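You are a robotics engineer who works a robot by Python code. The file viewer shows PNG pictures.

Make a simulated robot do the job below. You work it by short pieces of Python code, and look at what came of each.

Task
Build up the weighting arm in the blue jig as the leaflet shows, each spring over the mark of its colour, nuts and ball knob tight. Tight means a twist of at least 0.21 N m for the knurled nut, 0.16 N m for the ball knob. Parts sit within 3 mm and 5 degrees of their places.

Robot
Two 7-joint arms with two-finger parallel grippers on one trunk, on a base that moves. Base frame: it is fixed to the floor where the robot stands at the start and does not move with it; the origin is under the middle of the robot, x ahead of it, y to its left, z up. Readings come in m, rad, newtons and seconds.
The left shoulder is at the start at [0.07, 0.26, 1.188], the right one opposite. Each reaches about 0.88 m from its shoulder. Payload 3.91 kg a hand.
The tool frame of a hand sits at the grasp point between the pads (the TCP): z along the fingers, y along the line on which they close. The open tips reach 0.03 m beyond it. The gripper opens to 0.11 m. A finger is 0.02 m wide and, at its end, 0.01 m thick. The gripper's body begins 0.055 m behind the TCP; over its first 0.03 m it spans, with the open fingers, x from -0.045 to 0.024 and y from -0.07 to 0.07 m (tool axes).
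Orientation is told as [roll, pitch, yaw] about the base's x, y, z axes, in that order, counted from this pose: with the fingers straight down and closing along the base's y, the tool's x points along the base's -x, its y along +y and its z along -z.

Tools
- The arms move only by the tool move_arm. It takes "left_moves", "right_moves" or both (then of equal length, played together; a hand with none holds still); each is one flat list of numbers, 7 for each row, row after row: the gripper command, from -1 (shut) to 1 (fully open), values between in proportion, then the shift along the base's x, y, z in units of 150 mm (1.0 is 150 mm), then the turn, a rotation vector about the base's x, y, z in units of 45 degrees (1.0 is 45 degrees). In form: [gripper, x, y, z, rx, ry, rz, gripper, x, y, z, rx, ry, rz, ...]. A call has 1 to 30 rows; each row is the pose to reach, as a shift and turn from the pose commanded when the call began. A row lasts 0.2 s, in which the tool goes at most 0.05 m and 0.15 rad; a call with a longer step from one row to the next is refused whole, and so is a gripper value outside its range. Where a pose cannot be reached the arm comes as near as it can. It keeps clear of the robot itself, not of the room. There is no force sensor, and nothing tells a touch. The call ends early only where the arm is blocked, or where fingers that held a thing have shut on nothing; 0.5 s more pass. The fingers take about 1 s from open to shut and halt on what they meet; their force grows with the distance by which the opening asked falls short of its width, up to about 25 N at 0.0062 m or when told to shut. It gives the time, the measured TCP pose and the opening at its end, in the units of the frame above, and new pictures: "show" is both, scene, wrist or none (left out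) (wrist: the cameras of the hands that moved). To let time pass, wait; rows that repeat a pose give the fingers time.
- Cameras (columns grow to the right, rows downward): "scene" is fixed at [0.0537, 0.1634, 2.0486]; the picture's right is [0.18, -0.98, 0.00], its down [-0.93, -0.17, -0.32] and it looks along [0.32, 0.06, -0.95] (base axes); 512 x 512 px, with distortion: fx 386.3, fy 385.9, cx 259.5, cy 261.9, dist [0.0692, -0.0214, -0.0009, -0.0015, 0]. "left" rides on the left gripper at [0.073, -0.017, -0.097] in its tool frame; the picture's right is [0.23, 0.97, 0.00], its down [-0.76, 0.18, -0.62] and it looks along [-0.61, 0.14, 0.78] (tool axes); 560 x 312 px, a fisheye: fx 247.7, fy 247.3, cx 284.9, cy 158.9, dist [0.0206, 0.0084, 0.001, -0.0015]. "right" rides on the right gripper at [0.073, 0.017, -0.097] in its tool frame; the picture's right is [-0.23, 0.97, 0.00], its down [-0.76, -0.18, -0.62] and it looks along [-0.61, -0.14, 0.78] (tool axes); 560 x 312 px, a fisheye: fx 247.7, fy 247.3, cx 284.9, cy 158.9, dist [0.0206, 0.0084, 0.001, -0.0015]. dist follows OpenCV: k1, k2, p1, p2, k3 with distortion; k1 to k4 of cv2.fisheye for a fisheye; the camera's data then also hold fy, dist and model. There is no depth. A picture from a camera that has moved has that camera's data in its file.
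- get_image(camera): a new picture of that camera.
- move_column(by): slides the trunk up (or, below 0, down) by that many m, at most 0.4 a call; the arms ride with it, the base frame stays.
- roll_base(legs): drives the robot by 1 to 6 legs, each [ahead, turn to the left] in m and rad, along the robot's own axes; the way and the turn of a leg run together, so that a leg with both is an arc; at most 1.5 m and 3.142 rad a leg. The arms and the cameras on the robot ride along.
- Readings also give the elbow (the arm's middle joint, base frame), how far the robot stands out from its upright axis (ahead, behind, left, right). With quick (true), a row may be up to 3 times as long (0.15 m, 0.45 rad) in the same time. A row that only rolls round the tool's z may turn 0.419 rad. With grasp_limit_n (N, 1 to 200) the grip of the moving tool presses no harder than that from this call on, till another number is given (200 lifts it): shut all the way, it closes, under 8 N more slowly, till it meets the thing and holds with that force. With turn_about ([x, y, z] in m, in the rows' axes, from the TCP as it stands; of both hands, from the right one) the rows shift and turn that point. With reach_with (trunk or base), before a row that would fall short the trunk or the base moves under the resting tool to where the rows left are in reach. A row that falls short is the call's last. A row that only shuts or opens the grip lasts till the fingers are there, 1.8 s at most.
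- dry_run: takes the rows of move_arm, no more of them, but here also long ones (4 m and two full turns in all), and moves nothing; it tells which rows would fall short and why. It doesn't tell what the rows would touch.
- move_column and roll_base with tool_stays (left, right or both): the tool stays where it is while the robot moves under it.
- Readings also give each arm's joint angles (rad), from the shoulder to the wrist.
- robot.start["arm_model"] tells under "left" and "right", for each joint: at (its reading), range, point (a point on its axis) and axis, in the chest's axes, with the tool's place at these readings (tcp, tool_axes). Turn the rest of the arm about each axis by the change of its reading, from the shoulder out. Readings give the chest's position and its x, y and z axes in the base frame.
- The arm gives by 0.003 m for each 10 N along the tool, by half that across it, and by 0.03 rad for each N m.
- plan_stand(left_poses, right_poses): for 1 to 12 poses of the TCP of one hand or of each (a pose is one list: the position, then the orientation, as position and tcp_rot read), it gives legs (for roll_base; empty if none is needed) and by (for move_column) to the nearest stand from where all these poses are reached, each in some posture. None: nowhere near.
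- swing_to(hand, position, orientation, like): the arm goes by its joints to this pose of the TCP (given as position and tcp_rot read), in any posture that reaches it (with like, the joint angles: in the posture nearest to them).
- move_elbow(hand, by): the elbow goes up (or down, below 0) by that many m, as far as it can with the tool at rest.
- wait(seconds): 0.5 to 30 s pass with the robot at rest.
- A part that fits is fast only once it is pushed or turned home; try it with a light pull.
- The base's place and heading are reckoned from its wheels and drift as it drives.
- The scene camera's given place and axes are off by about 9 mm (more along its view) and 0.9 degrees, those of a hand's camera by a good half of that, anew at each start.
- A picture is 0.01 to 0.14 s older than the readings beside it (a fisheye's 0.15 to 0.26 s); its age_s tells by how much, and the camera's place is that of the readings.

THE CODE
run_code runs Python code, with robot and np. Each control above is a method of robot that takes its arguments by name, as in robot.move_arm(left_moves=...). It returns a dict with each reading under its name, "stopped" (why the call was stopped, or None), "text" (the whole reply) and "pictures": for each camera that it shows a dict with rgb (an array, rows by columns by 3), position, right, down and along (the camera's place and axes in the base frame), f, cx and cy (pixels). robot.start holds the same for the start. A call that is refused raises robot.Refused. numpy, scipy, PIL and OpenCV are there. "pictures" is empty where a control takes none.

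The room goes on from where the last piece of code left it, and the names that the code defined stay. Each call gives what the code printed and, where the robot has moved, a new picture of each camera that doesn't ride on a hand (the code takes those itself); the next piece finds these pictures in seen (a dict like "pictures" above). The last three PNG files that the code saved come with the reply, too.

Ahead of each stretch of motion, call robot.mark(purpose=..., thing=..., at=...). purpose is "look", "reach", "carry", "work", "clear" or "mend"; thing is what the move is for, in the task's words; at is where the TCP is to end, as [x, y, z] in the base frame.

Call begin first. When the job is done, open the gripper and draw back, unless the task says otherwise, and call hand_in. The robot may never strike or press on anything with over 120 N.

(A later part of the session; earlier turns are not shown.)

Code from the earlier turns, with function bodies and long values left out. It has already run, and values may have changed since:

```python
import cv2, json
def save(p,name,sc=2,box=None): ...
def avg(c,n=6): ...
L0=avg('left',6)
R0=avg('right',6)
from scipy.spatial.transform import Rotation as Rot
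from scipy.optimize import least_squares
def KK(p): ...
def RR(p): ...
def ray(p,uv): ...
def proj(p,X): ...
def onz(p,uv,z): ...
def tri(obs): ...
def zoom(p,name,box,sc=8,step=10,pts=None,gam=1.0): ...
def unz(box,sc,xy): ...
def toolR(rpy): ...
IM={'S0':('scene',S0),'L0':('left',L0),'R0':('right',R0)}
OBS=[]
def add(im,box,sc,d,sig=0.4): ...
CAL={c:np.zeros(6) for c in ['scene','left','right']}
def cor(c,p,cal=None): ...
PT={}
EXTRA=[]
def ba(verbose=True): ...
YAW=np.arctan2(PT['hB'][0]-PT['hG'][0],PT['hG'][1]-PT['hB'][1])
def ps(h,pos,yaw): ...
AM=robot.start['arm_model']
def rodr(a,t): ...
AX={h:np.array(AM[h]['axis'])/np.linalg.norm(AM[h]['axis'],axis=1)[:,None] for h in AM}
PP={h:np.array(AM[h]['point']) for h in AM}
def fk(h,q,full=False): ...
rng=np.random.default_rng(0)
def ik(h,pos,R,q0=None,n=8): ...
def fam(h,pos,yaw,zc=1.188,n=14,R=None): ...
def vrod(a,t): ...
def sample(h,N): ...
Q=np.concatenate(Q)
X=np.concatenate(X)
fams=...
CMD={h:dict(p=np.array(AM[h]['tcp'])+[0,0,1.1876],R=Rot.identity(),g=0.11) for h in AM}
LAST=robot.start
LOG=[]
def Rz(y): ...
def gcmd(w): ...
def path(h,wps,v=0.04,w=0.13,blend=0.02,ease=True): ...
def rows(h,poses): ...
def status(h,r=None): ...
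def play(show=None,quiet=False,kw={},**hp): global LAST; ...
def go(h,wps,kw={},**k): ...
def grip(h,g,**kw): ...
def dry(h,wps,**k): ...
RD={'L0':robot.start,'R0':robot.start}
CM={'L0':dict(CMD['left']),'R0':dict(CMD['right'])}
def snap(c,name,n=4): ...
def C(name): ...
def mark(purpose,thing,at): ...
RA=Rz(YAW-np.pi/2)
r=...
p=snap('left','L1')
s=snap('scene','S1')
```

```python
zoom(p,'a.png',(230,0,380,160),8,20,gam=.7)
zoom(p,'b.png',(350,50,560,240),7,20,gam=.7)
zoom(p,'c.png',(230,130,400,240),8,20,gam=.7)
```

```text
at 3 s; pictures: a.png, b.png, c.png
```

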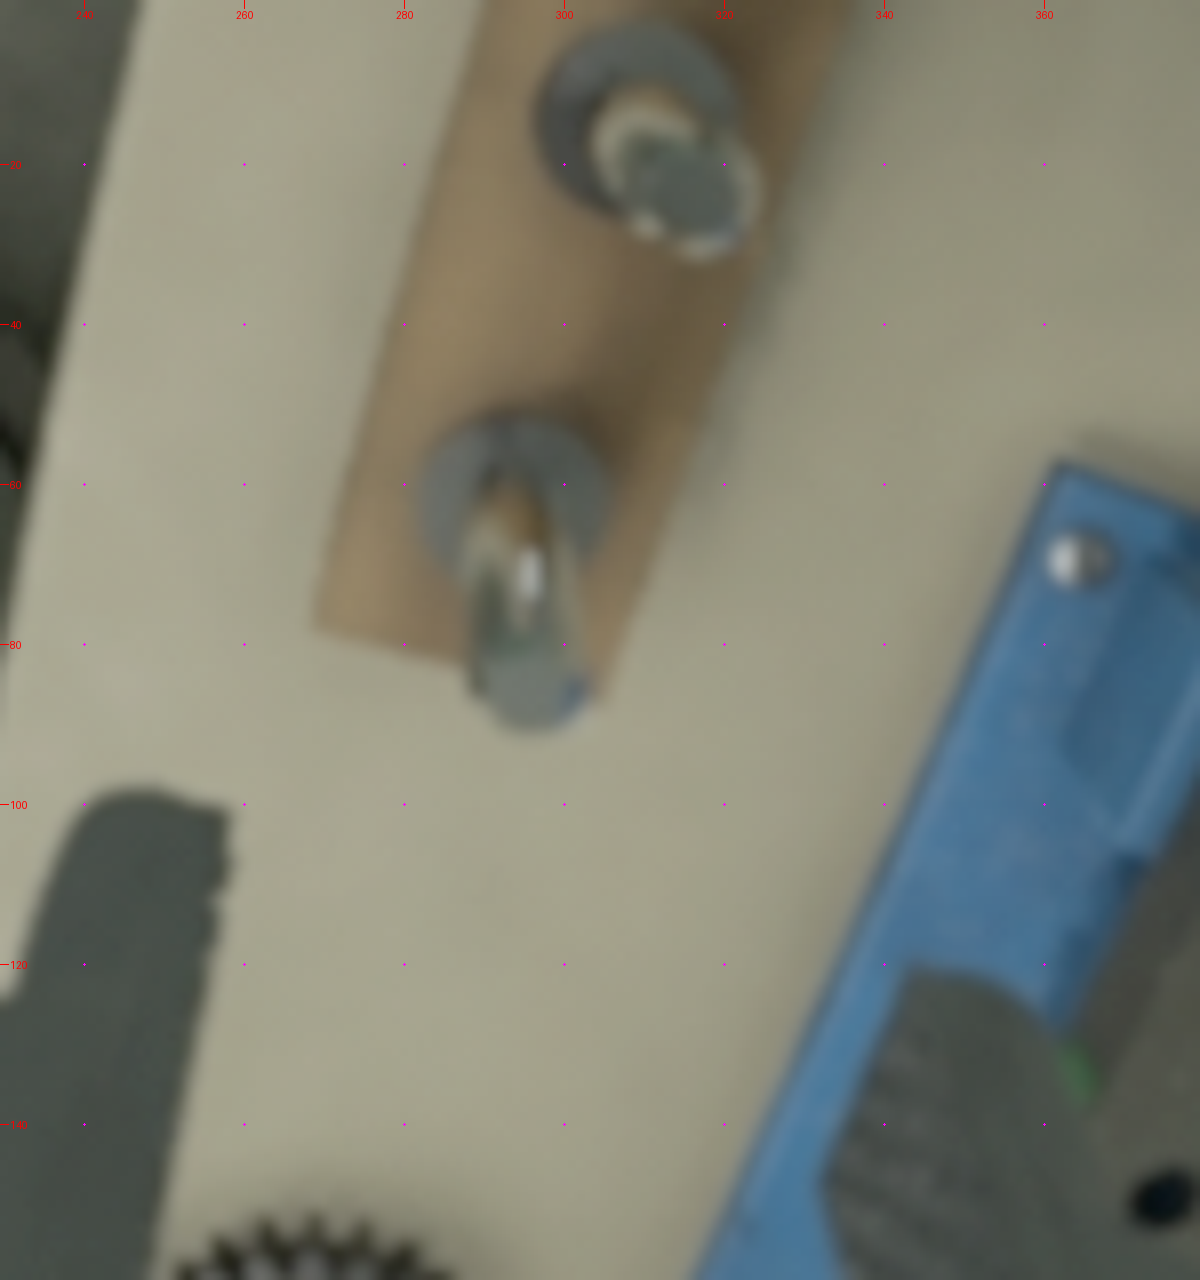

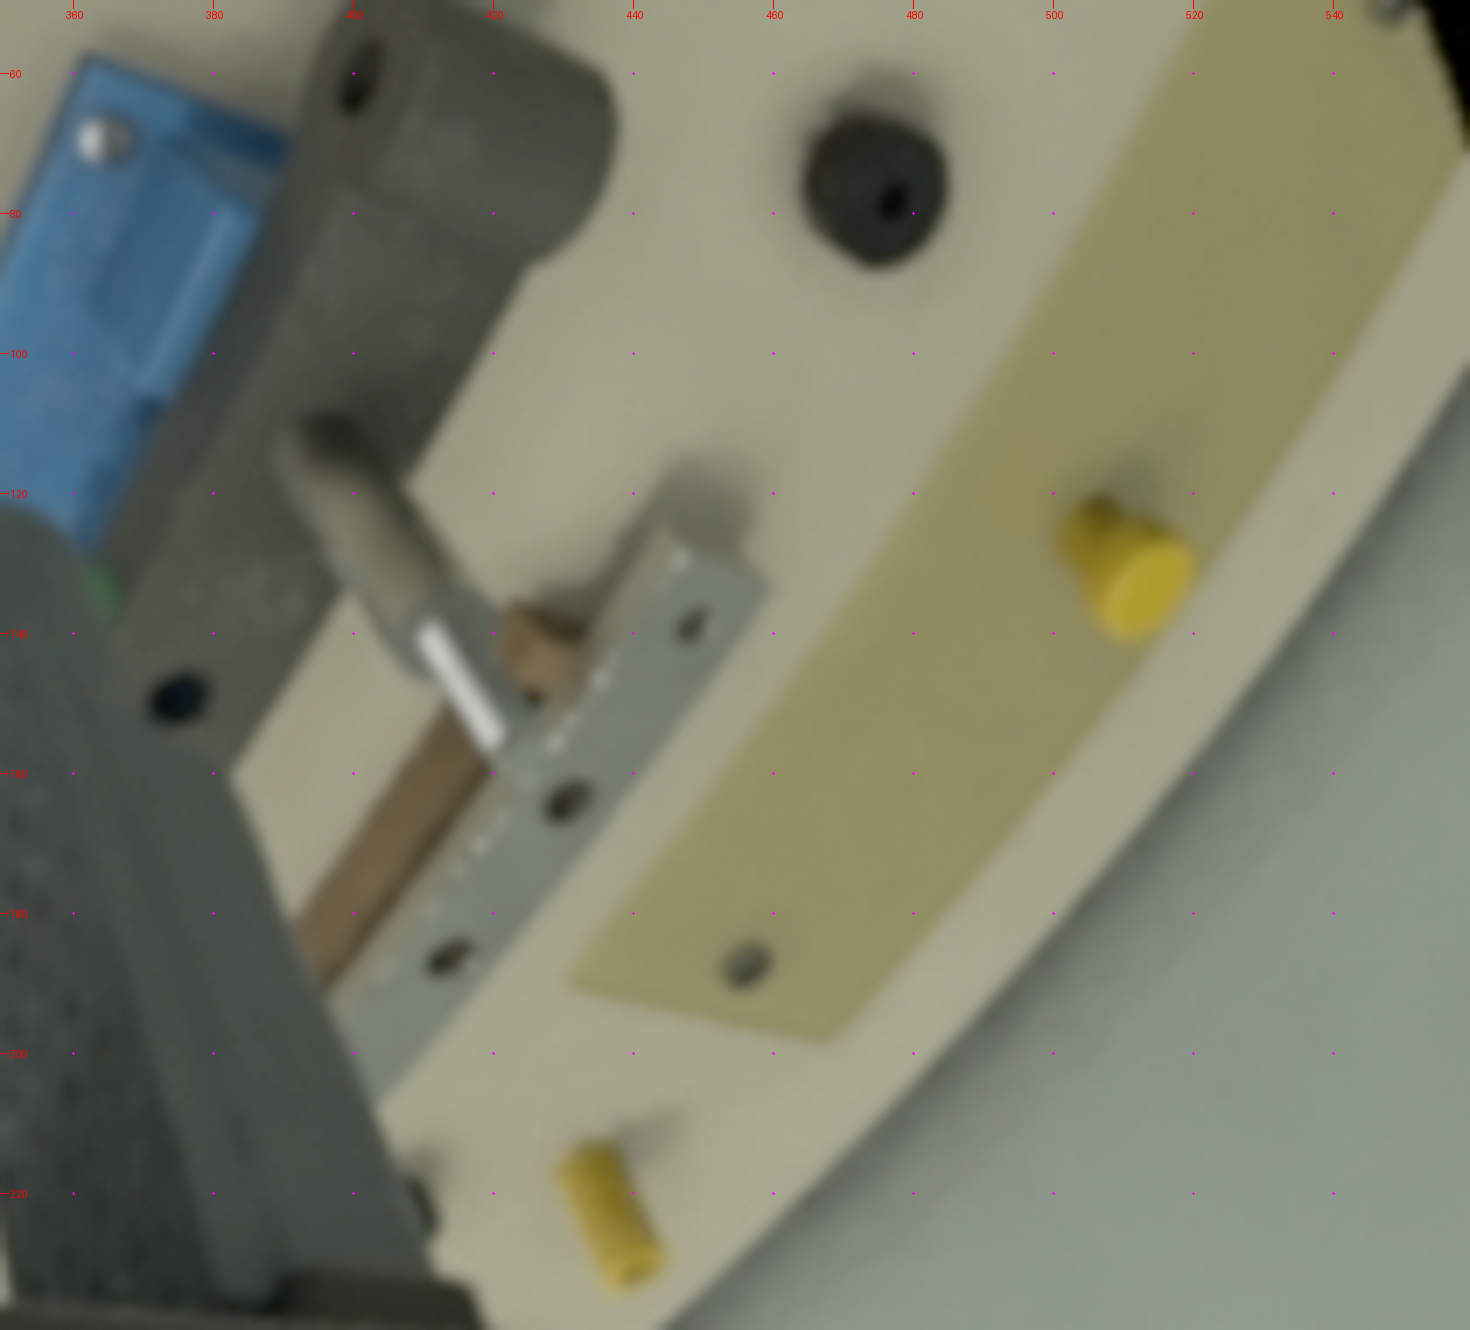

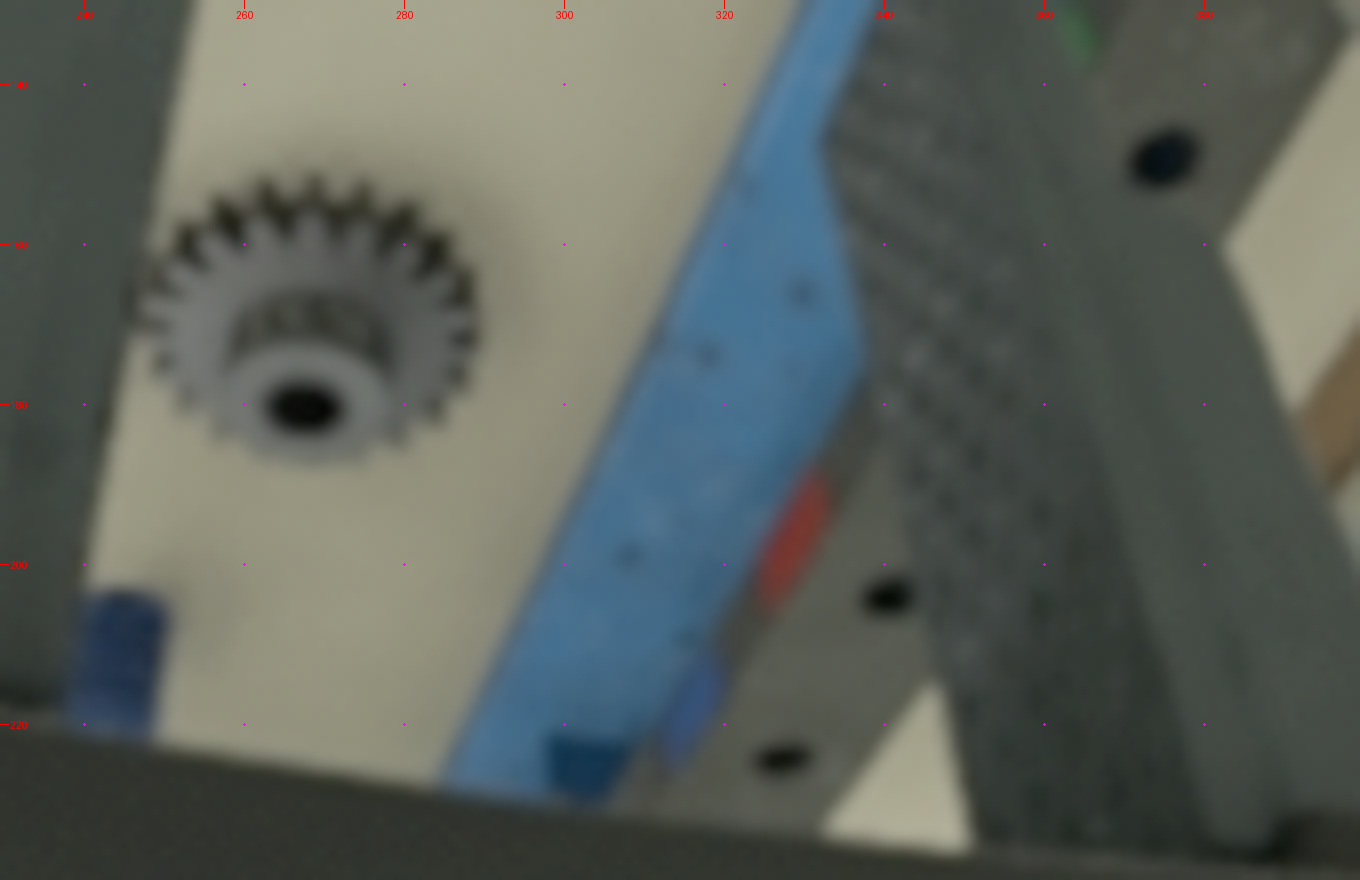

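```python
add('L1',(230,0),8,dict(c3=(636,120),p3=(697,197),c4=(514,504),p4=(531,681),jL=(1082,560)))
add('L1',(350,50),7,dict(hG=(179,699),bn2=(893,201),b0=(692,625),b1=(568,802),b2=(449,958),gd1=(746,966),yellow=(636,1270)))
add('L1',(230,130),8,dict(g20=(303,409),s1=(802,293),s2=(708,356),s3=(628,556),hR=(887,597),hB=(782,759)))
add('S0',(90,190),8,dict(p3=(402,757),p4=(545,752),c3=(449,795),c4=(582,791),p2=(258,762),p1=(112,768)),0.4)
add('S0',(90,160),8,dict(b0=(710,450),gd1=(962,192),gd2=(229,210),bn2=(474,481)),0.3)
# finger tip corners: (camera, gap, sx, sy, uv)
FT=[('left',.045,1,-1,unz((230,0),8,(229,811))),('left',.045,1,1,unz((230,0),8,(908,968))),('left',.045,-1,1,unz((230,0),8,(820,1183))),
    ('left',.11,1,-1,unz((80,0),6,(714,541))),('left',.11,1,1,unz((0,0),2.5,(984,336))),('left',.11,-1,1,unz((0,0),2.5,(950,394))),('left',.11,-1,-1,unz((80,0),6,(704,722)))]
NOM={'left':np.array([.073,-.017,-.097]),'right':np.array([.073,.017,-.097])}
def toolcam(h):
    Ps=[];Rs=[]
    for n,(c,q) in IM.items():
        if c==h:
            R=toolR(RD[n][h+'_tcp_rot']); Ps.append(R.T@(q['position']-RD[n][h+'_position'])); Rs.append(R.T@RR(q))
    o=dict(q for q in IM['L0' if h=='left' else 'R0'][1].items()); o['position']=(np.sum(Ps,0)+4*NOM[h])/(len(Ps)+4); M=Rot.from_matrix(Rs).mean().as_matrix(); o['right'],o['down'],o['along']=M.T
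    return o
DP={}
def pose_cor(q,e):
    q=dict(q); q['position']=q['position']+e[:3]; q['right'],q['down'],q['along']=(Rot.from_rotvec(e[3:]).as_matrix()@RR(q)).T; return q
def C(name): return pose_cor(cor(*IM[name]),DP.get(name,np.zeros(6)))
FP=np.array([0.008,0.0,0.03])
def ba(verbose=True):
    global FP
    names=sorted({o[1] for o in OBS if sum(q[1]==o[1] for q in OBS)>1})
    for n in names:
        if n not in PT: PT[n]=tri([(C(o[0]),o[2]) for o in OBS if o[1]==n])[0]
    cams=list(CAL); ob=[o for o in OBS if o[1] in names]; by={}
    for o in ob: by.setdefault(o[0],[]).append(o)
    ims=[i for i in by if IM[i][0]!='scene']; TC={h:toolcam(h) for h in NOM}; a=21+3*len(names)
    by={i:([names.index(o[1]) for o in v],np.array([o[2] for o in v]),np.array([o[3] for o in v])[:,None]) for i,v in by.items()}
    x0=np.r_[np.concatenate([CAL[c] for c in cams]),FP,np.concatenate([PT[n] for n in names]),np.concatenate([DP.get(i,np.zeros(6)) for i in ims])]
    def f(x):
        cal={c:x[6*i:6*i+6] for i,c in enumerate(cams)}; Xp=x[21:a].reshape(-1,3); pt=dict(zip(names,Xp)); dp=dict(zip(ims,x[a:].reshape(-1,6))); r=[]
        for im,(ix,uv,sg) in by.items():
            q=cor(*IM[im],cal)
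            if im in dp: q=pose_cor(q,dp[im]); r.append(dp[im]/np.array([.0006]*3+[.0012]*3))
            r.append(((proj(q,Xp[ix])-uv)/sg).ravel())
        for c in cams: r.append(cal[c]/(np.array([.006,.006,.01,.01,.01,.01])*(1 if c=='scene' else .55)))
        fp=x[18:21]; r.append((fp-[.008,0,.03])/[.003,.001,.001]); tc={h:cor(h,TC[h],cal) for h in TC}
        for h,g,sx,sy,uv in FT: r.append((proj(tc[h],[sx*fp[0],sy*(g/2+fp[1]),fp[2]])-uv)/0.8)
        for e in EXTRA: r.append(np.ravel(e(cal,pt)))
        return np.concatenate(r)
    s=least_squares(f,x0,x_scale=0.001,loss='soft_l1',f_scale=2,max_nfev=25)
    sd=np.sqrt(np.diag(np.linalg.inv(s.jac.T@s.jac))); FP=s.x[18:21]; print('FP',FP)
    for i,c in enumerate(cams): CAL[c]=s.x[6*i:6*i+6]; print(c,CAL[c],sd[6*i:6*i+6])
    DP.update(zip(ims,s.x[a:].reshape(-1,6)))
    for i,n in enumerate(names):
        PT[n]=s.x[21+3*i:24+3*i]
        if verbose is True or (verbose and n in verbose): print(n,PT[n],np.round(sd[21+3*i:24+3*i]*1e3,1),' '.join('%s:%.1f'%(o[0],np.linalg.norm(proj(C(o[0]),PT[n])-o[2])) for o in ob if o[1]==n))
    print('fingers',[(proj(cor(h,TC[h]),[sx*FP[0],sy*(g/2+FP[1]),FP[2]])-uv).round(1).tolist() for h,g,sx,sy,uv in FT])
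    print('cost',s.cost,len(s.fun))
EXTRA[:]=[lambda cal,pt:np.array([pt['hG'][2]-pt['hB'][2],pt['hY'][2]-pt['hB'][2],pt['hR'][2]-pt['hG'][2],pt['g16'][2]-pt['g24'][2],pt['g20'][2]-pt['g24'][2],pt['b0'][2]-pt['b4'][2],pt['b1'][2]-pt['b3'][2],pt['blue'][2]-pt['yellow'][2],pt['blue'][2]-pt['green'][2],pt['blue'][2]-pt['red'][2],pt['n1'][2]-pt['n2'][2],pt['p3'][2]-pt['p4'][2],pt['c3'][2]-pt['c4'][2]])/0.0003]
ba()
```

```text
FP [0.0094 0.0011 0.0296]
scene [ 0.0006  0.0018 -0.0118 -0.0223  0.0035  0.0097] [0.0043 0.0041 0.006  0.0035 0.0036 0.0032]
left [-0.0066 -0.0022  0.0106 -0.0042 -0.0028 -0.0099] [0.0004 0.0007 0.0014 0.0025 0.0028 0.0026]
right [-0.0074 -0.0013  0.0053 -0.0026 -0.0006 -0.0006] [0.0031 0.002  0.0022 0.0031 0.0033 0.003 ]
b0 [0.5301 0.5162 0.8829] [1.9 1.1 2.8] L0:0.1 R0:0.0 L1:0.1 S0:0.1
b1 [0.5401 0.4666 0.883 ] [1.9 1.2 2.7] S0:0.1 L0:0.1 R0:0.2 L1:0.1
b2 [0.5498 0.4173 0.8832] [2.  1.3 2.8] S0:0.0 L0:0.2 R0:0.0 L1:0.2
b3 [0.5598 0.3677 0.8829] [2.1 1.5 2.7] S0:0.1 L0:0.1 R0:0.2
b4 [0.569  0.3181 0.8829] [2.4 1.9 2.8] S0:0.3 R0:0.3
ball [ 0.581  -0.1016  0.879 ] [3.4 4.2 3.5] S0:0.1 L0:0.3 R0:0.2
blue [0.3293 0.2165 0.8978] [1.4 2.1 2.7] S0:0.0 R0:0.0
bn2 [0.5025 0.6105 0.8758] [1.9 1.3 3. ] L0:0.2 R0:0.3 L1:0.3 S0:0.1
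c3 [0.2672 0.5522 0.9016] [0.9 0.8 3.2] L1:0.1 S0:0.2
c4 [0.2771 0.5022 0.9016] [1.  0.9 3.2] L1:0.0 S0:0.1
g16 [0.3717 0.097  0.8841] [1.8 2.8 2.5] S0:0.1 L0:0.3 R0:0.1
g20 [0.3275 0.3244 0.884 ] [1.2 1.6 2.5] S0:0.1 R0:0.2 L1:0.3
g24 [0.5934 0.1214 0.884 ] [2.6 2.8 2.5] S0:0.1 L0:0.2 R0:0.0
g28 [0.4856 0.0752 0.8818] [2.4 3.  3.1] S0:0.2 L0:0.3 R0:0.2
gd1 [0.6772 0.4435 0.8586] [2.9 1.6 3.2] L0:0.4 R0:0.1 L1:0.1 S0:0.2
green [ 0.5659 -0.0062  0.8977] [2.9 3.5 2.7] S0:0.3 L0:1.0 R0:0.2
hB [0.4373 0.3119 0.9204] [1.5 1.6 2.3] S0:0.2 L0:0.1 R0:0.1 L1:0.3
hG [0.4076 0.4611 0.9203] [1.2 0.9 2.3] S0:0.1 L0:0.3 R0:0.1 L1:0.3
hR [0.4273 0.3614 0.9204] [1.3 1.3 2.3] S0:0.2 L0:0.3 R0:0.2 L1:0.5
hY [0.4176 0.4112 0.9204] [1.3 1.1 2.4] S0:0.1 L0:0.1 R0:0.1
jL [0.3611 0.5265 0.866 ] [1.1 0.8 2.8] S0:0.5 L0:0.3 R0:0.3 L1:0.4
jR [0.4276 0.1927 0.8658] [1.7 2.2 2.7] S0:0.3 L0:0.2 R0:0.2
n1 [ 0.5909 -0.1949  0.87  ] [3.9 4.9 4.4] S0:0.1 R0:0.1
n2 [ 0.6511 -0.2978  0.87  ] [4.5 5.8 4.4] S0:0.1 R0:0.1
p3 [0.2679 0.5517 0.9614] [0.9 0.7 2.7] L1:0.1 S0:0.3
p4 [0.2773 0.5018 0.9614] [0.9 0.9 2.7] L1:0.0 S0:0.1
ps [ 0.3553 -0.0316  0.8835] [ 7.4  5.1 25.5] S0:0.3 R0:0.2
red [0.3995 0.0181 0.8978] [2.1 3.3 2.7] L0:1.0 R0:0.2
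s1 [0.4064 0.3768 0.8638] [1.3 1.3 2.7] S0:0.1 L0:0.1 R0:0.1 L1:0.1
s2 [0.3984 0.355  0.8638] [1.3 1.4 2.7] S0:0.1 L0:0.1 R0:0.1 L1:0.1
s3 [0.4148 0.2972 0.8639] [1.4 1.7 2.7] S0:0.2 L0:0.3 R0:0.0 L1:0.4
sK [0.4613 0.193  0.9501] [1.8 2.3 2.6] S0:0.2 L0:0.1
sL [0.3989 0.5115 0.9915] [2.3 1.6 7.5] S0:0.1 L0:0.1
sR [0.4473 0.2627 0.9955] [1.5 1.8 2.1] S0:0.1 L0:0.2 R0:0.2
yellow [0.7043 0.3585 0.8979] [3.  1.9 2.7] S0:0.3 L0:0.8 L1:0.7
fingers [[0.1, 0.3], [0.2, -0.2], [-0.1, -0.5], [-0.4, 0.4], [-0.6, -0.6], [-0.3, 0.2], [-0.3, 0.2]]
cost 90.59153121773512 276
at 3 s; pictures: none, as the robot has not moved
```

```python
print(DP); print(EXTRA[0](CAL,PT))
FT0=FT; FT=[]; ba(['hG','hB','p3','p4','c4','sR','green','blue','red','yellow']); print(DP); print(EXTRA[0](CAL,PT)); FT=FT0
zoom(L0,'a.png',(160,70,430,200),6,20,gam=.7)
zoom(R0,'b.png',(160,70,430,200),6,20,gam=.7)
```

```text
{'L0': array([-0.0008,  0.0004, -0.0001,  0.0007,  0.0009, -0.0038]), 'R0': array([-0.    , -0.0002, -0.0001, -0.0001, -0.0001,  0.    ]), 'L1': array([ 0.0009, -0.0002,  0.0002, -0.0011, -0.0001,  0.0344])}
[-0.1335  0.0807  0.1075  0.0357 -0.1392  0.0565  0.1014 -0.2871  0.1489  0.133  -0.0311  0.0176 -0.036 ]
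FP [0.008 0.    0.03 ]
scene [-0.0022  0.0007 -0.0073 -0.0209  0.0013  0.012 ] [0.0044 0.0042 0.0054 0.0036 0.0037 0.0039]
left [-0.003   0.001   0.005  -0.0067 -0.0023 -0.0093] [0.001  0.0021 0.0029 0.0028 0.0034 0.0041]
right [-0.0006  0.0003  0.0005 -0.0036  0.0007  0.0021] [0.0027 0.0024 0.0031 0.0032 0.0035 0.0035]
blue [0.329 0.222 0.908] [1.7 2.  4.2] S0:0.1 R0:0.1
c4 [0.2785 0.5051 0.9109] [1.  1.1 4.4] L1:0.0 S0:0.1
green [0.5623 0.0017 0.908 ] [3.1 3.3 4.2] S0:0.3 L0:0.8 R0:0.3
hB [0.4361 0.3164 0.9302] [1.6 1.6 3.9] S0:0.2 L0:0.0 R0:0.1 L1:0.2
hG [0.407  0.4641 0.9301] [1.2 1.1 3.9] S0:0.2 L0:0.4 R0:0.1 L1:0.4
p3 [0.2696 0.5542 0.9697] [1. 1. 4.] L1:0.1 S0:0.4
p4 [0.2788 0.5046 0.9697] [1.  1.1 4. ] L1:0.0 S0:0.1
red [0.3979 0.0259 0.908 ] [2.5 3.  4.2] L0:1.1 R0:0.2
sR [0.4456 0.2674 1.0044] [1.7 1.8 3.7] S0:0.1 L0:0.2 R0:0.2
yellow [0.7003 0.3618 0.9081] [2.8 2.1 4.2] S0:0.3 L0:0.7 L1:0.8
fingers []
cost 79.81550381617731 262
{'L0': array([ 0.0001,  0.    , -0.0003,  0.0002,  0.0002, -0.0055]), 'R0': array([ 0.    , -0.    ,  0.    ,  0.    , -0.0002, -0.0001]), 'L1': array([-0.0001,  0.    ,  0.0003, -0.0006,  0.0003,  0.031 ])}
[-0.1133  0.0932  0.083   0.0254 -0.2339  0.0674  0.1113 -0.3414  0.1526  0.1504 -0.0292  0.0157 -0.0367]
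at 3 s; pictures: a.png, b.png
```

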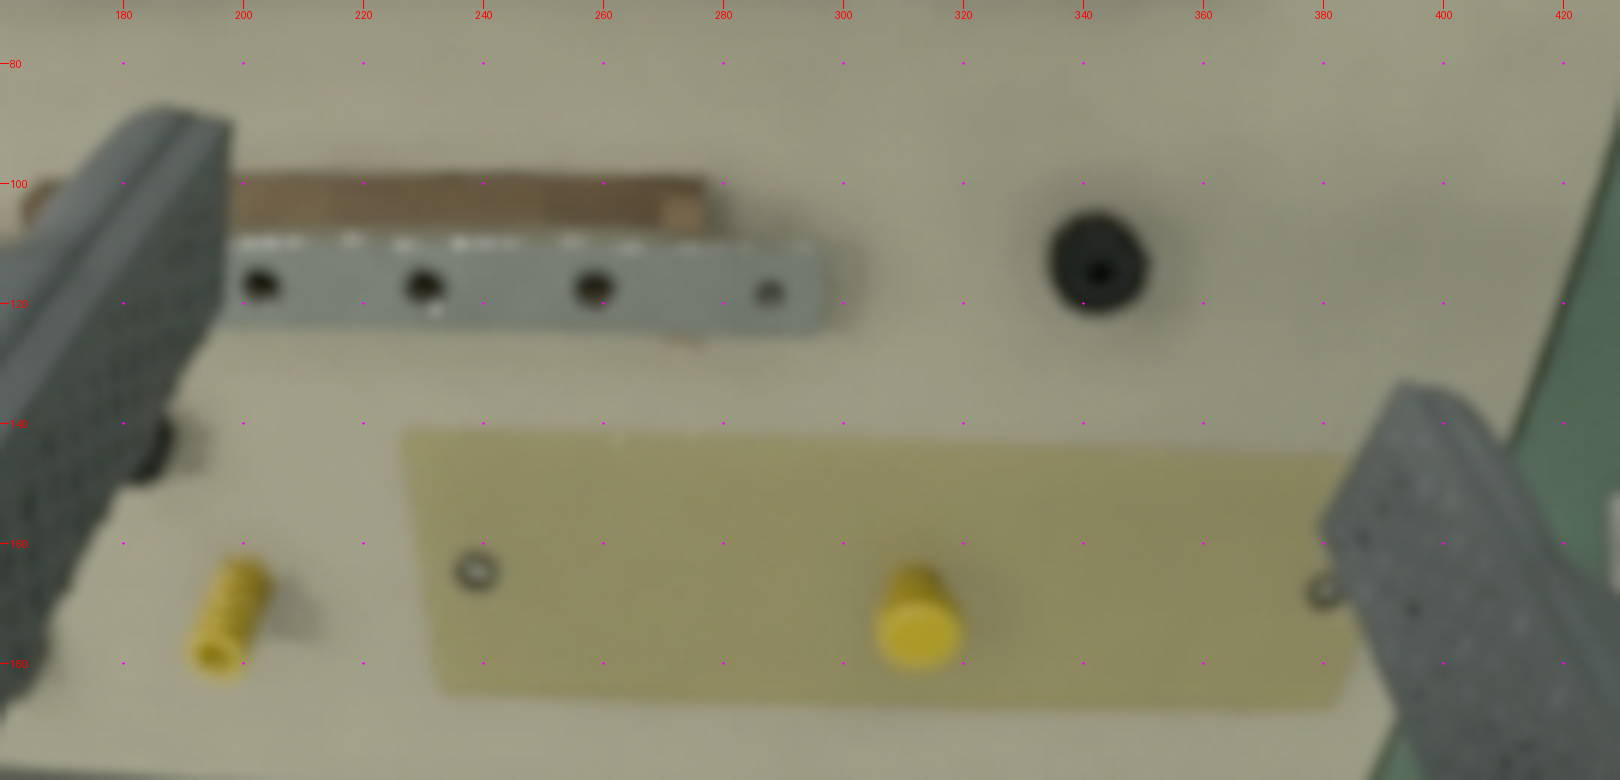

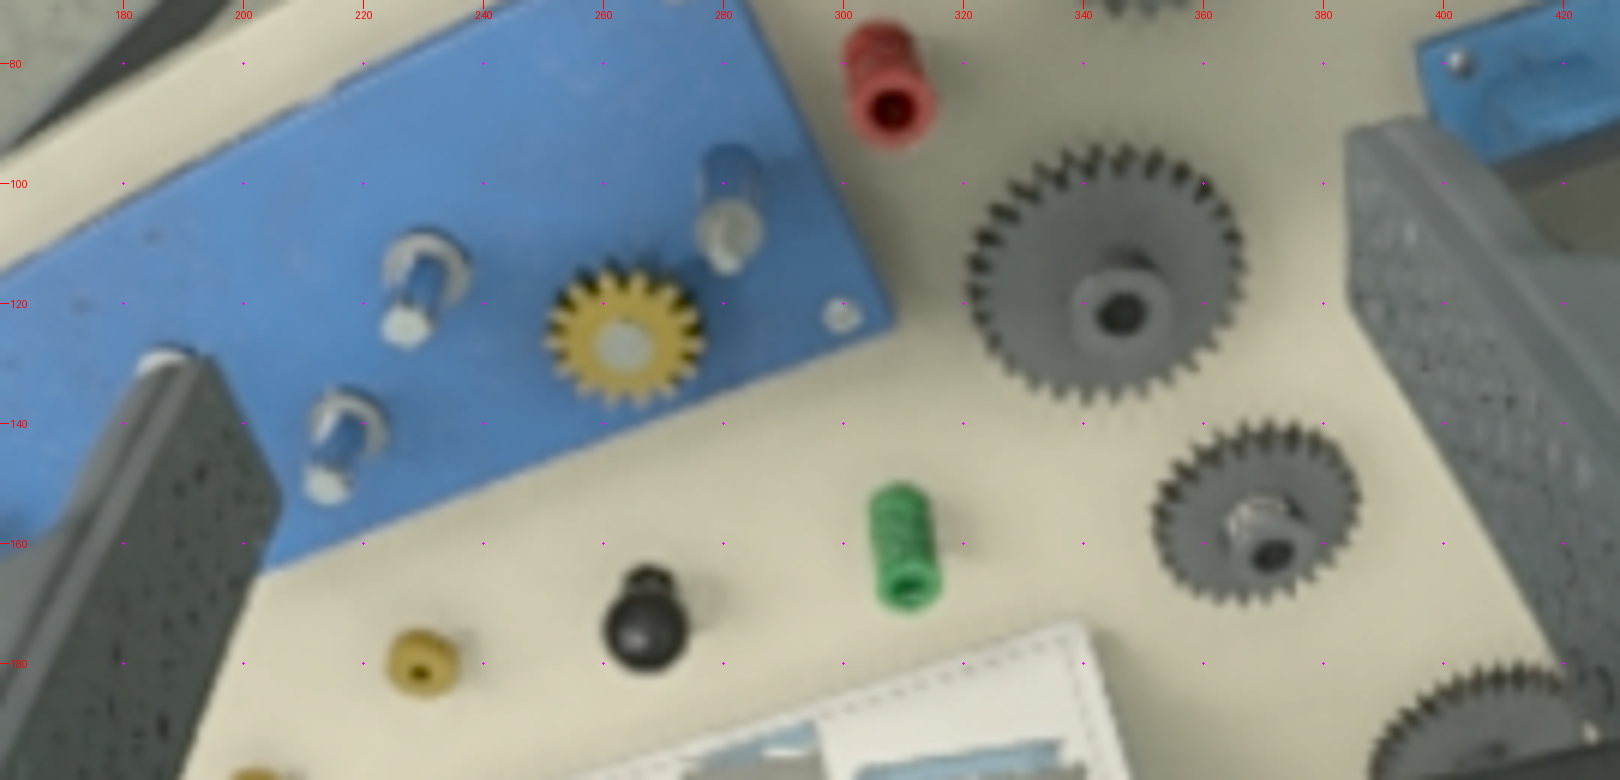

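```python
L1=IM['L1'][1]
print(L1['sd'],L1['age_s'],L0['sd'])
for i in range(4):
    r=robot.get_image(camera='left'); q=r['pictures']['left']; print(r.get('time_s'),q['age_s'],np.abs(q['rgb'].astype(float)-L1['rgb']).mean(),q['position'],q['right'])
print(r['text'])
print(toolR(LAST['left_tcp_rot']).T@RR(L1)); print(toolR(robot.start['left_tcp_rot']).T@RR(L0))
print(LAST['text'])
pp,R=fk('left',LAST['left_joint angles']); print(pp+[0,0,1.1876],Rot.from_matrix(R@np.diag([-1.,1,-1])).as_euler('xyz'))
```

```text
1.3512016105114573 0.259 4.052362586843108
None 0.259 3.4460985195360196 [0.2398 0.5723 1.1566] [0.9111 0.4123 0.0045]
None 0.259 0.8938186813186814 [0.2398 0.5723 1.1566] [0.9111 0.4123 0.0045]
None 0.259 5.093593559218559 [0.2398 0.5723 1.1566] [0.9111 0.4123 0.0045]
None 0.259 1.2946905525030525 [0.2398 0.5723 1.1566] [0.9111 0.4123 0.0045]
taken
[[ 0.2272 -0.7611 -0.6074]
 [ 0.9739  0.1763  0.1434]
 [-0.002  -0.6242  0.7814]]
[[ 0.2279 -0.7619 -0.6063]
 [ 0.9737  0.1789  0.1411]
 [ 0.001  -0.6224  0.7826]]
time_s: 2.8
left_position: [0.2705, 0.5025, 1.0596]
left_tcp_rot: [0.003, -0.002, -1.375]
left_finger_gap: 0.045
left_joint angles: [0.258, 2.149, -0.243, 2.389, -1.175, 0.408, 0.953]
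left_elbow: [0.0485, 0.5776, 1.388]
right_position: [0.3159, 0.007, 1.1792]
right_tcp_rot: [-0.001, -0.001, -0.001]
right_finger_gap: 0.1098
right_joint angles: [2.236, 0.019, -1.319, 2.025, -1.459, 0.702, -2.578]
right_elbow: [0.3665, -0.2388, 1.4274]
left joints allow a turn about the tool's z of: [3.84, -1.92]
trunk travel left (down, up): [-0.698, 0.242]
robot x, y, heading: [-0.0006, -0.0004, -0.002]
stands out: [0.447, 0.284, 0.666, 0.323]
chest position: [-0.0007, 0.001, 1.188]
chest axes: [[1.0, 0.0, 0.0], [0.0, 1.0, -0.0005], [0.0, 0.0005, 1.0]]
[0.2703 0.5029 1.0597] [ 0.0052 -0.0013 -1.3732]
at 3 s; pictures: none, as the robot has not moved
```

```python
def settle(s=0.5):
    global LAST
    LAST=robot.wait(seconds=s); return LAST
settle(); status('left')
p=snap('left','L2'); print(p['position'],p['age_s'])
g0=cv2.cvtColor(L1['rgb'],cv2.COLOR_RGB2GRAY); g1=cv2.cvtColor(p['rgb'],cv2.COLOR_RGB2GRAY)
os_=[o for o in OBS if o[0]=='L1']; a=np.array([o[2] for o in os_],np.float32)
g1=np.clip(g1*(g0.mean()/g1.mean()),0,255).astype(np.uint8)
b,st,er=cv2.calcOpticalFlowPyrLK(g0,g1,a,None,winSize=(13,13),maxLevel=2)
for o,x,y in zip(os_,a,b): print(o[1],x,y-x)
zoom(p,'a.png',(230,0,380,160),8,20,gam=.7,pts=b)
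zoom(p,'b.png',(230,50,560,240),5,20,gam=.7,pts=b)
```

```text
t 3.3 left [0.2705 0.5024 1.0598] err mm [-1.5 -0.6 -0.2] rot err [ 0.    -0.001 -0.002] yaw -1.373 gap 0.045 q [0.255, 2.149, -0.239, 2.389, -1.175, 0.41, 0.955] chest 1.188 
[0.2399 0.572  1.1569] 0.237
c3 [309.   14.5] [1.9326 3.528 ]
p3 [316.625  24.125] [2.7505 4.3191]
c4 [293.75  62.5 ] [3.4818 4.6631]
p4 [295.875  84.625] [4.7091 5.588 ]
jL [364.75  69.5 ] [4.3926 0.606 ]
hG [375.0714 149.3571] [7.5177 1.128 ]
bn2 [477.0714  78.2143] [ 5.4051 -4.1634]
b0 [448.3571 138.7857] [ 7.2875 -2.5942]
b1 [430.6429 164.0714] [ 7.847  -1.9164]
b2 [413.6429 186.3571] [ 8.359  -1.2101]
gd1 [456.0714 187.5   ] [ 8.5704 -3.3174]
yellow [440.3571 230.9286] [ 9.359 -2.207]
g20 [267.375 180.625] [7.972  4.1784]
s1 [329.75  166.125] [ 2.6097 12.3044]
s2 [318. 174.] [7.5791 2.3014]
s3 [308. 199.] [8.5509 2.3111]
hR [340.375 204.125] [-24.3094 131.8893]
hB [327.25  224.375] [86.9045 -4.0664]
at 3 s; pictures: scene, a.png, b.png
```

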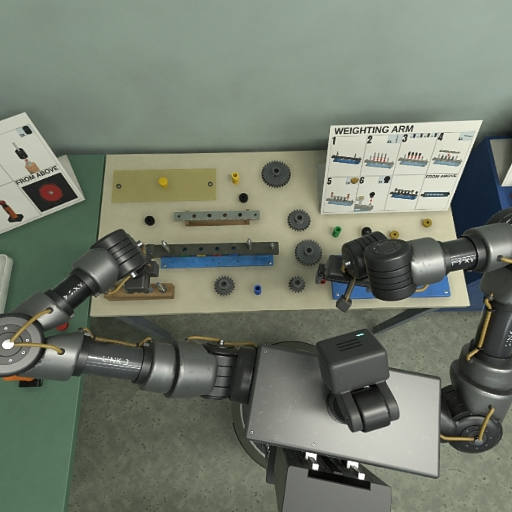

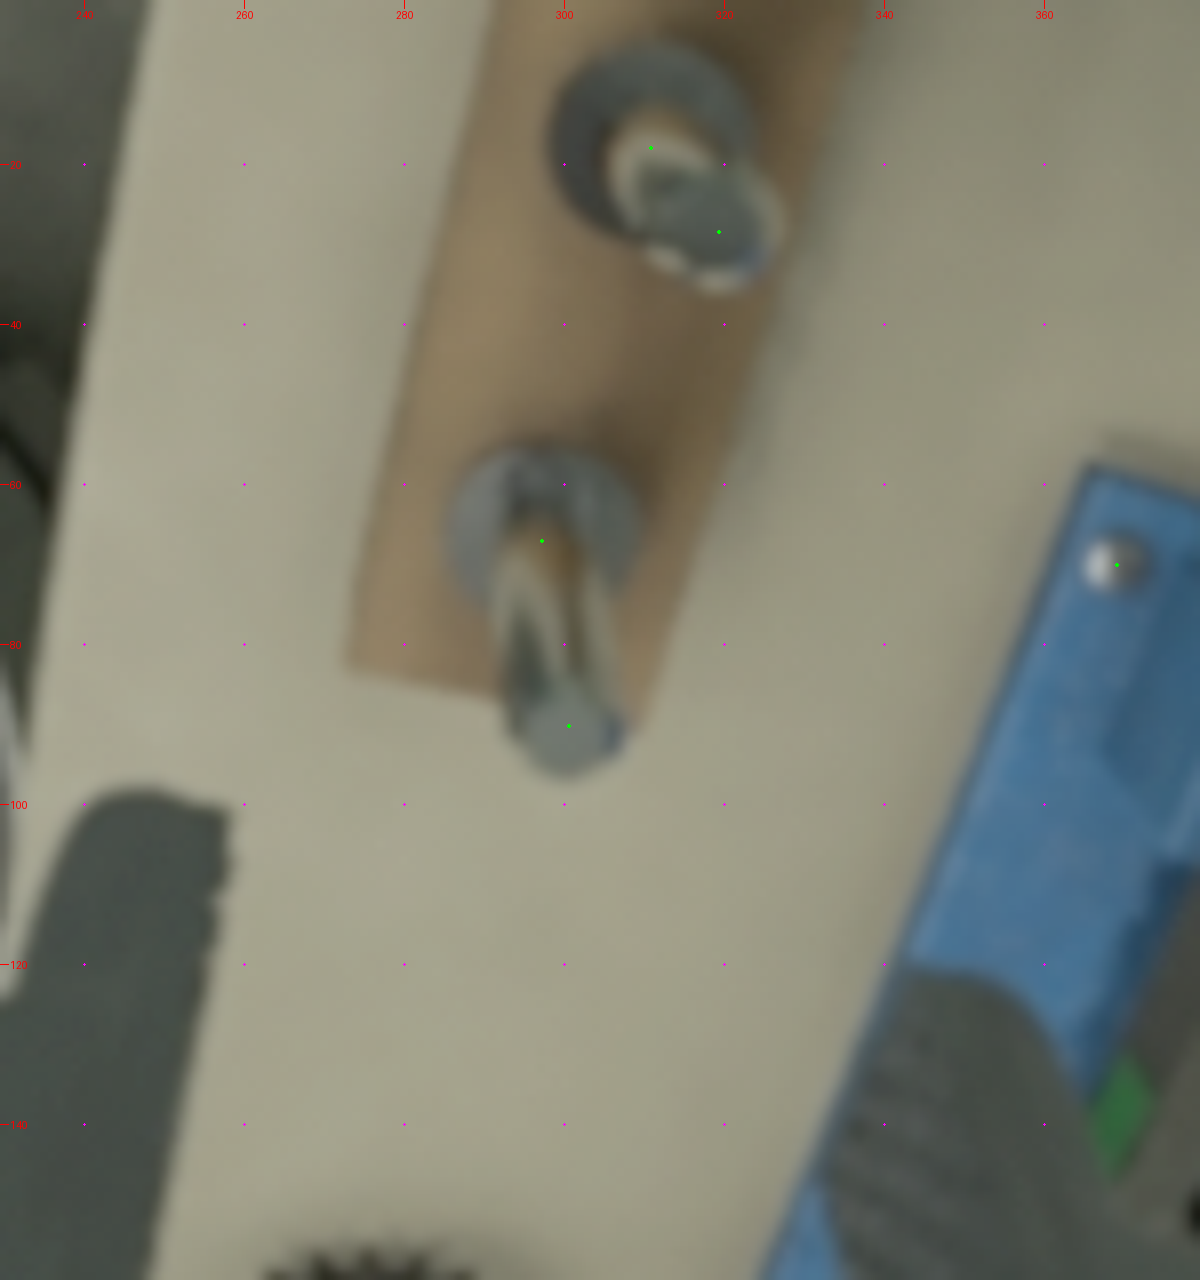

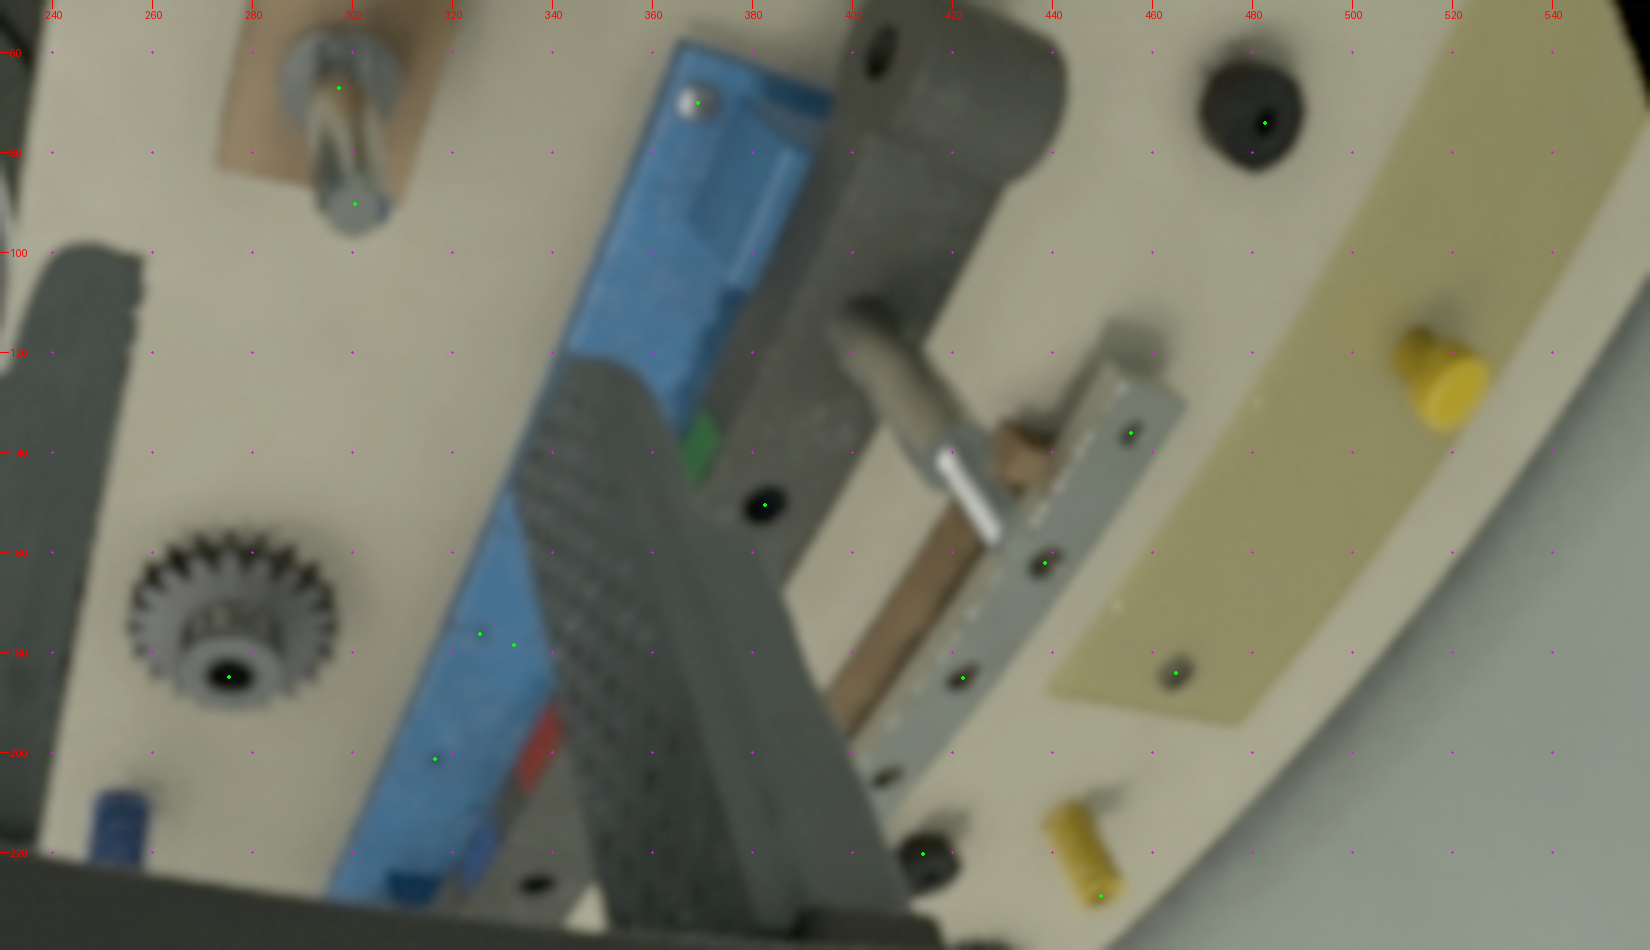

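```python
add('L2',None,1,{o[1]:y for o,y in zip(os_,b) if o[1] not in('s1','hR','hB')})
add('L2',(230,50),5,dict(hB=(537,885),b3=(888,777)))
add('L2',(230,0),8,dict(c4=(543,537),p4=(568,727),c3=(650,145)))
OBS[:]=[o for o in OBS if o[0]!='L1']
add('L0',(160,70),6,dict(yellow=(213,656),gd1=(476,571),gd2=(1326,592)))
FT=FT0[:3]+[('left',.11,sx,sy,unz((160,70),6,uv)) for sx,sy,uv in [(1,-1,(234,121)),(-1,-1,(224,300)),(1,1,(1399,379)),(-1,1,(1317,525))]]+[('right',.11,sx,sy,unz((160,70),6,uv)) for sx,sy,uv in [(1,-1,(212,356)),(-1,-1,(284,500)),(1,1,(1345,130)),(-1,1,(1347,303))]]
ba(); print(DP)
```

```text
FP [0.0094 0.0008 0.0296]
scene [-0.001   0.0004 -0.003  -0.0219  0.0031  0.0077] [0.0037 0.0039 0.0026 0.0033 0.003  0.0021]
left [-0.0063 -0.0018  0.0115 -0.0017 -0.0062 -0.0082] [0.0004 0.0007 0.0014 0.0023 0.0022 0.0019]
right [-0.0023  0.0007  0.0056 -0.0015 -0.0007 -0.0027] [0.0005 0.0008 0.0013 0.0029 0.0024 0.0019]
b0 [0.5289 0.5159 0.8867] [1.3 0.9 2. ] L0:0.1 R0:0.1 S0:0.0 L2:0.0
b1 [0.5388 0.4667 0.8869] [1.2 0.9 1.9] S0:0.1 L0:0.2 R0:0.3 L2:0.1
b2 [0.5485 0.4179 0.8872] [1.2 0.9 2. ] S0:0.0 L0:0.1 R0:0.0 L2:0.1
b3 [0.5587 0.3689 0.8868] [1.2 0.9 1.9] S0:0.1 L0:0.1 R0:0.2 L2:0.2
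b4 [0.5679 0.32   0.8867] [1.6 1.1 2. ] S0:0.3 R0:0.3
ball [ 0.5798 -0.0955  0.8842] [2.4 1.6 3. ] S0:0.1 L0:0.1 R0:0.2
blue [0.3306 0.2189 0.9021] [1.  1.  1.9] S0:0.1 R0:0.1
bn2 [0.5017 0.6093 0.879 ] [1.4 1.1 2.2] L0:0.2 R0:0.1 S0:0.0 L2:0.3
c3 [0.2672 0.5493 0.9096] [0.8 0.8 2.7] S0:0.2 L2:0.1
c4 [0.2772 0.5003 0.9096] [0.8 0.9 2.6] S0:0.2 L2:0.1
g16 [0.3725 0.1005 0.8894] [1.1 0.9 1.7] S0:0.1 L0:0.1 R0:0.1
g20 [0.3286 0.325  0.8894] [0.8 0.9 1.7] S0:0.0 R0:0.1 L2:0.1
g24 [0.5915 0.1251 0.8894] [1.5 1.1 1.7] S0:0.1 L0:0.1 R0:0.1
g28 [0.4853 0.0791 0.8868] [1.6 1.  2.5] S0:0.2 L0:0.3 R0:0.2
gd1 [0.6755 0.4447 0.8615] [1.8 1.1 2.2] R0:0.1 S0:0.1 L2:0.1 L0:0.2
gd2 [0.6115 0.748  0.8622] [4.  4.  6.5] S0:0.0 L0:0.0
green [ 0.5651 -0.0012  0.9021] [1.7 1.2 1.9] S0:0.3 L0:0.9 R0:0.2
hB [0.4374 0.3135 0.9248] [0.9 0.8 1.7] S0:0.1 L0:0.1 R0:0.0 L2:0.1
hG [0.4075 0.4606 0.9248] [0.8 0.7 1.7] S0:0.1 L0:0.1 R0:0.1 L2:0.1
hR [0.4275 0.3625 0.9248] [0.9 0.8 1.7] S0:0.0 L0:0.1 R0:0.0
hY [0.4175 0.4116 0.9248] [0.9 0.8 1.7] S0:0.0 L0:0.0 R0:0.1
jL [0.3611 0.525  0.871 ] [0.9 0.8 2.1] S0:0.3 L0:0.1 R0:0.4 L2:0.2
jR [0.4277 0.1953 0.8707] [1.1 0.9 1.9] S0:0.3 L0:0.1 R0:0.2
n1 [ 0.5901 -0.1879  0.875 ] [2.7 2.1 3.7] S0:0.1 R0:0.1
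n2 [ 0.6498 -0.2896  0.875 ] [3.1 2.6 3.7] S0:0.1 R0:0.1
p3 [0.2683 0.5487 0.9689] [0.8 0.7 2.3] S0:0.3 L2:0.1
p4 [0.2776 0.4999 0.9688] [0.8 0.9 2.3] S0:0.1 L2:0.0
ps [ 0.3565 -0.0266  0.889 ] [ 7.4  3.6 26. ] S0:0.3 R0:0.2
red [0.4004 0.0226 0.9021] [1.3 1.  1.9] L0:0.7 R0:0.1
s1 [0.4065 0.3774 0.8689] [1.  0.8 2. ] S0:0.0 L0:0.0 R0:0.0
s2 [0.3984 0.3556 0.8691] [0.9 0.8 1.9] S0:0.1 L0:0.2 R0:0.2 L2:0.2
s3 [0.4149 0.2987 0.869 ] [1.  0.8 1.8] S0:0.2 L0:0.2 R0:0.1 L2:0.2
sK [0.4611 0.1957 0.9539] [1.2 1.2 2.1] S0:0.2 L0:0.2
sL [0.3993 0.5111 0.9937] [2.1 1.5 7. ] S0:0.1 L0:0.1
sR [0.4473 0.2648 0.9988] [0.9 0.8 1.6] S0:0.1 L0:0.2 R0:0.1
yellow [0.7014 0.3597 0.9021] [1.8 1.1 1.9] S0:0.3 L2:0.1 L0:0.3
fingers [[0.3, 0.1], [-0.1, -0.8], [-0.3, -0.8], [-0.5, 0.3], [-0.3, 0.6], [0.0, 0.0], [0.3, -0.0], [0.1, 0.1], [-0.0, 0.1], [-0.1, -0.0], [0.0, -0.2]]
cost 22.51549057404109 286
{'L0': array([-0.0001,  0.0005,  0.0004,  0.0005, -0.0001,  0.0003]), 'R0': array([ 0., -0., -0., -0., -0., -0.]), 'L1': array([-0.0001,  0.    ,  0.0003, -0.0006,  0.0003,  0.031 ]), 'L2': array([ 0.0001, -0.0005, -0.0004, -0.0003,  0.0003, -0.0004])}
at 3 s; pictures: none, as the robot has not moved
```

```python
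def act(h,r=None):
    r=r or LAST; return np.array(r[h+'_position'])
OFF={'left':np.array([-.0013,-.0006,-.0002]),'right':np.zeros(3)}   # reading - command
def W(h,p): return np.array(p,float)-OFF[h]
tg=np.array([0.2774,0.5003,0.968])
mark('reach','first plunger',tg)
go('left',[(W('left',tg+[0,0,.05]),None,0.036),(W('left',tg),None,None)],v=0.03)
grip('left',0.0)
p=snap('left','L3'); save(p,'a.png',3)
```

```text
t 4.8 left [0.279  0.5008 0.9692] err mm [ 0.3 -0.1  1. ] rot err [-0.002 -0.001 -0.002] yaw -1.373 gap 0.0363 q [0.075, 1.958, -0.276, 2.389, -1.155, 0.127, 0.976] chest 1.188 
t 5.6 left [0.2772 0.5021 0.9694] err mm [-1.5  1.2  1.2] rot err [-0.004  0.001 -0.003] yaw -1.374 gap 0.0112 q [0.073, 1.958, -0.274, 2.389, -1.155, 0.131, 0.974] chest 1.188
at 6 s; pictures: scene, a.png
```

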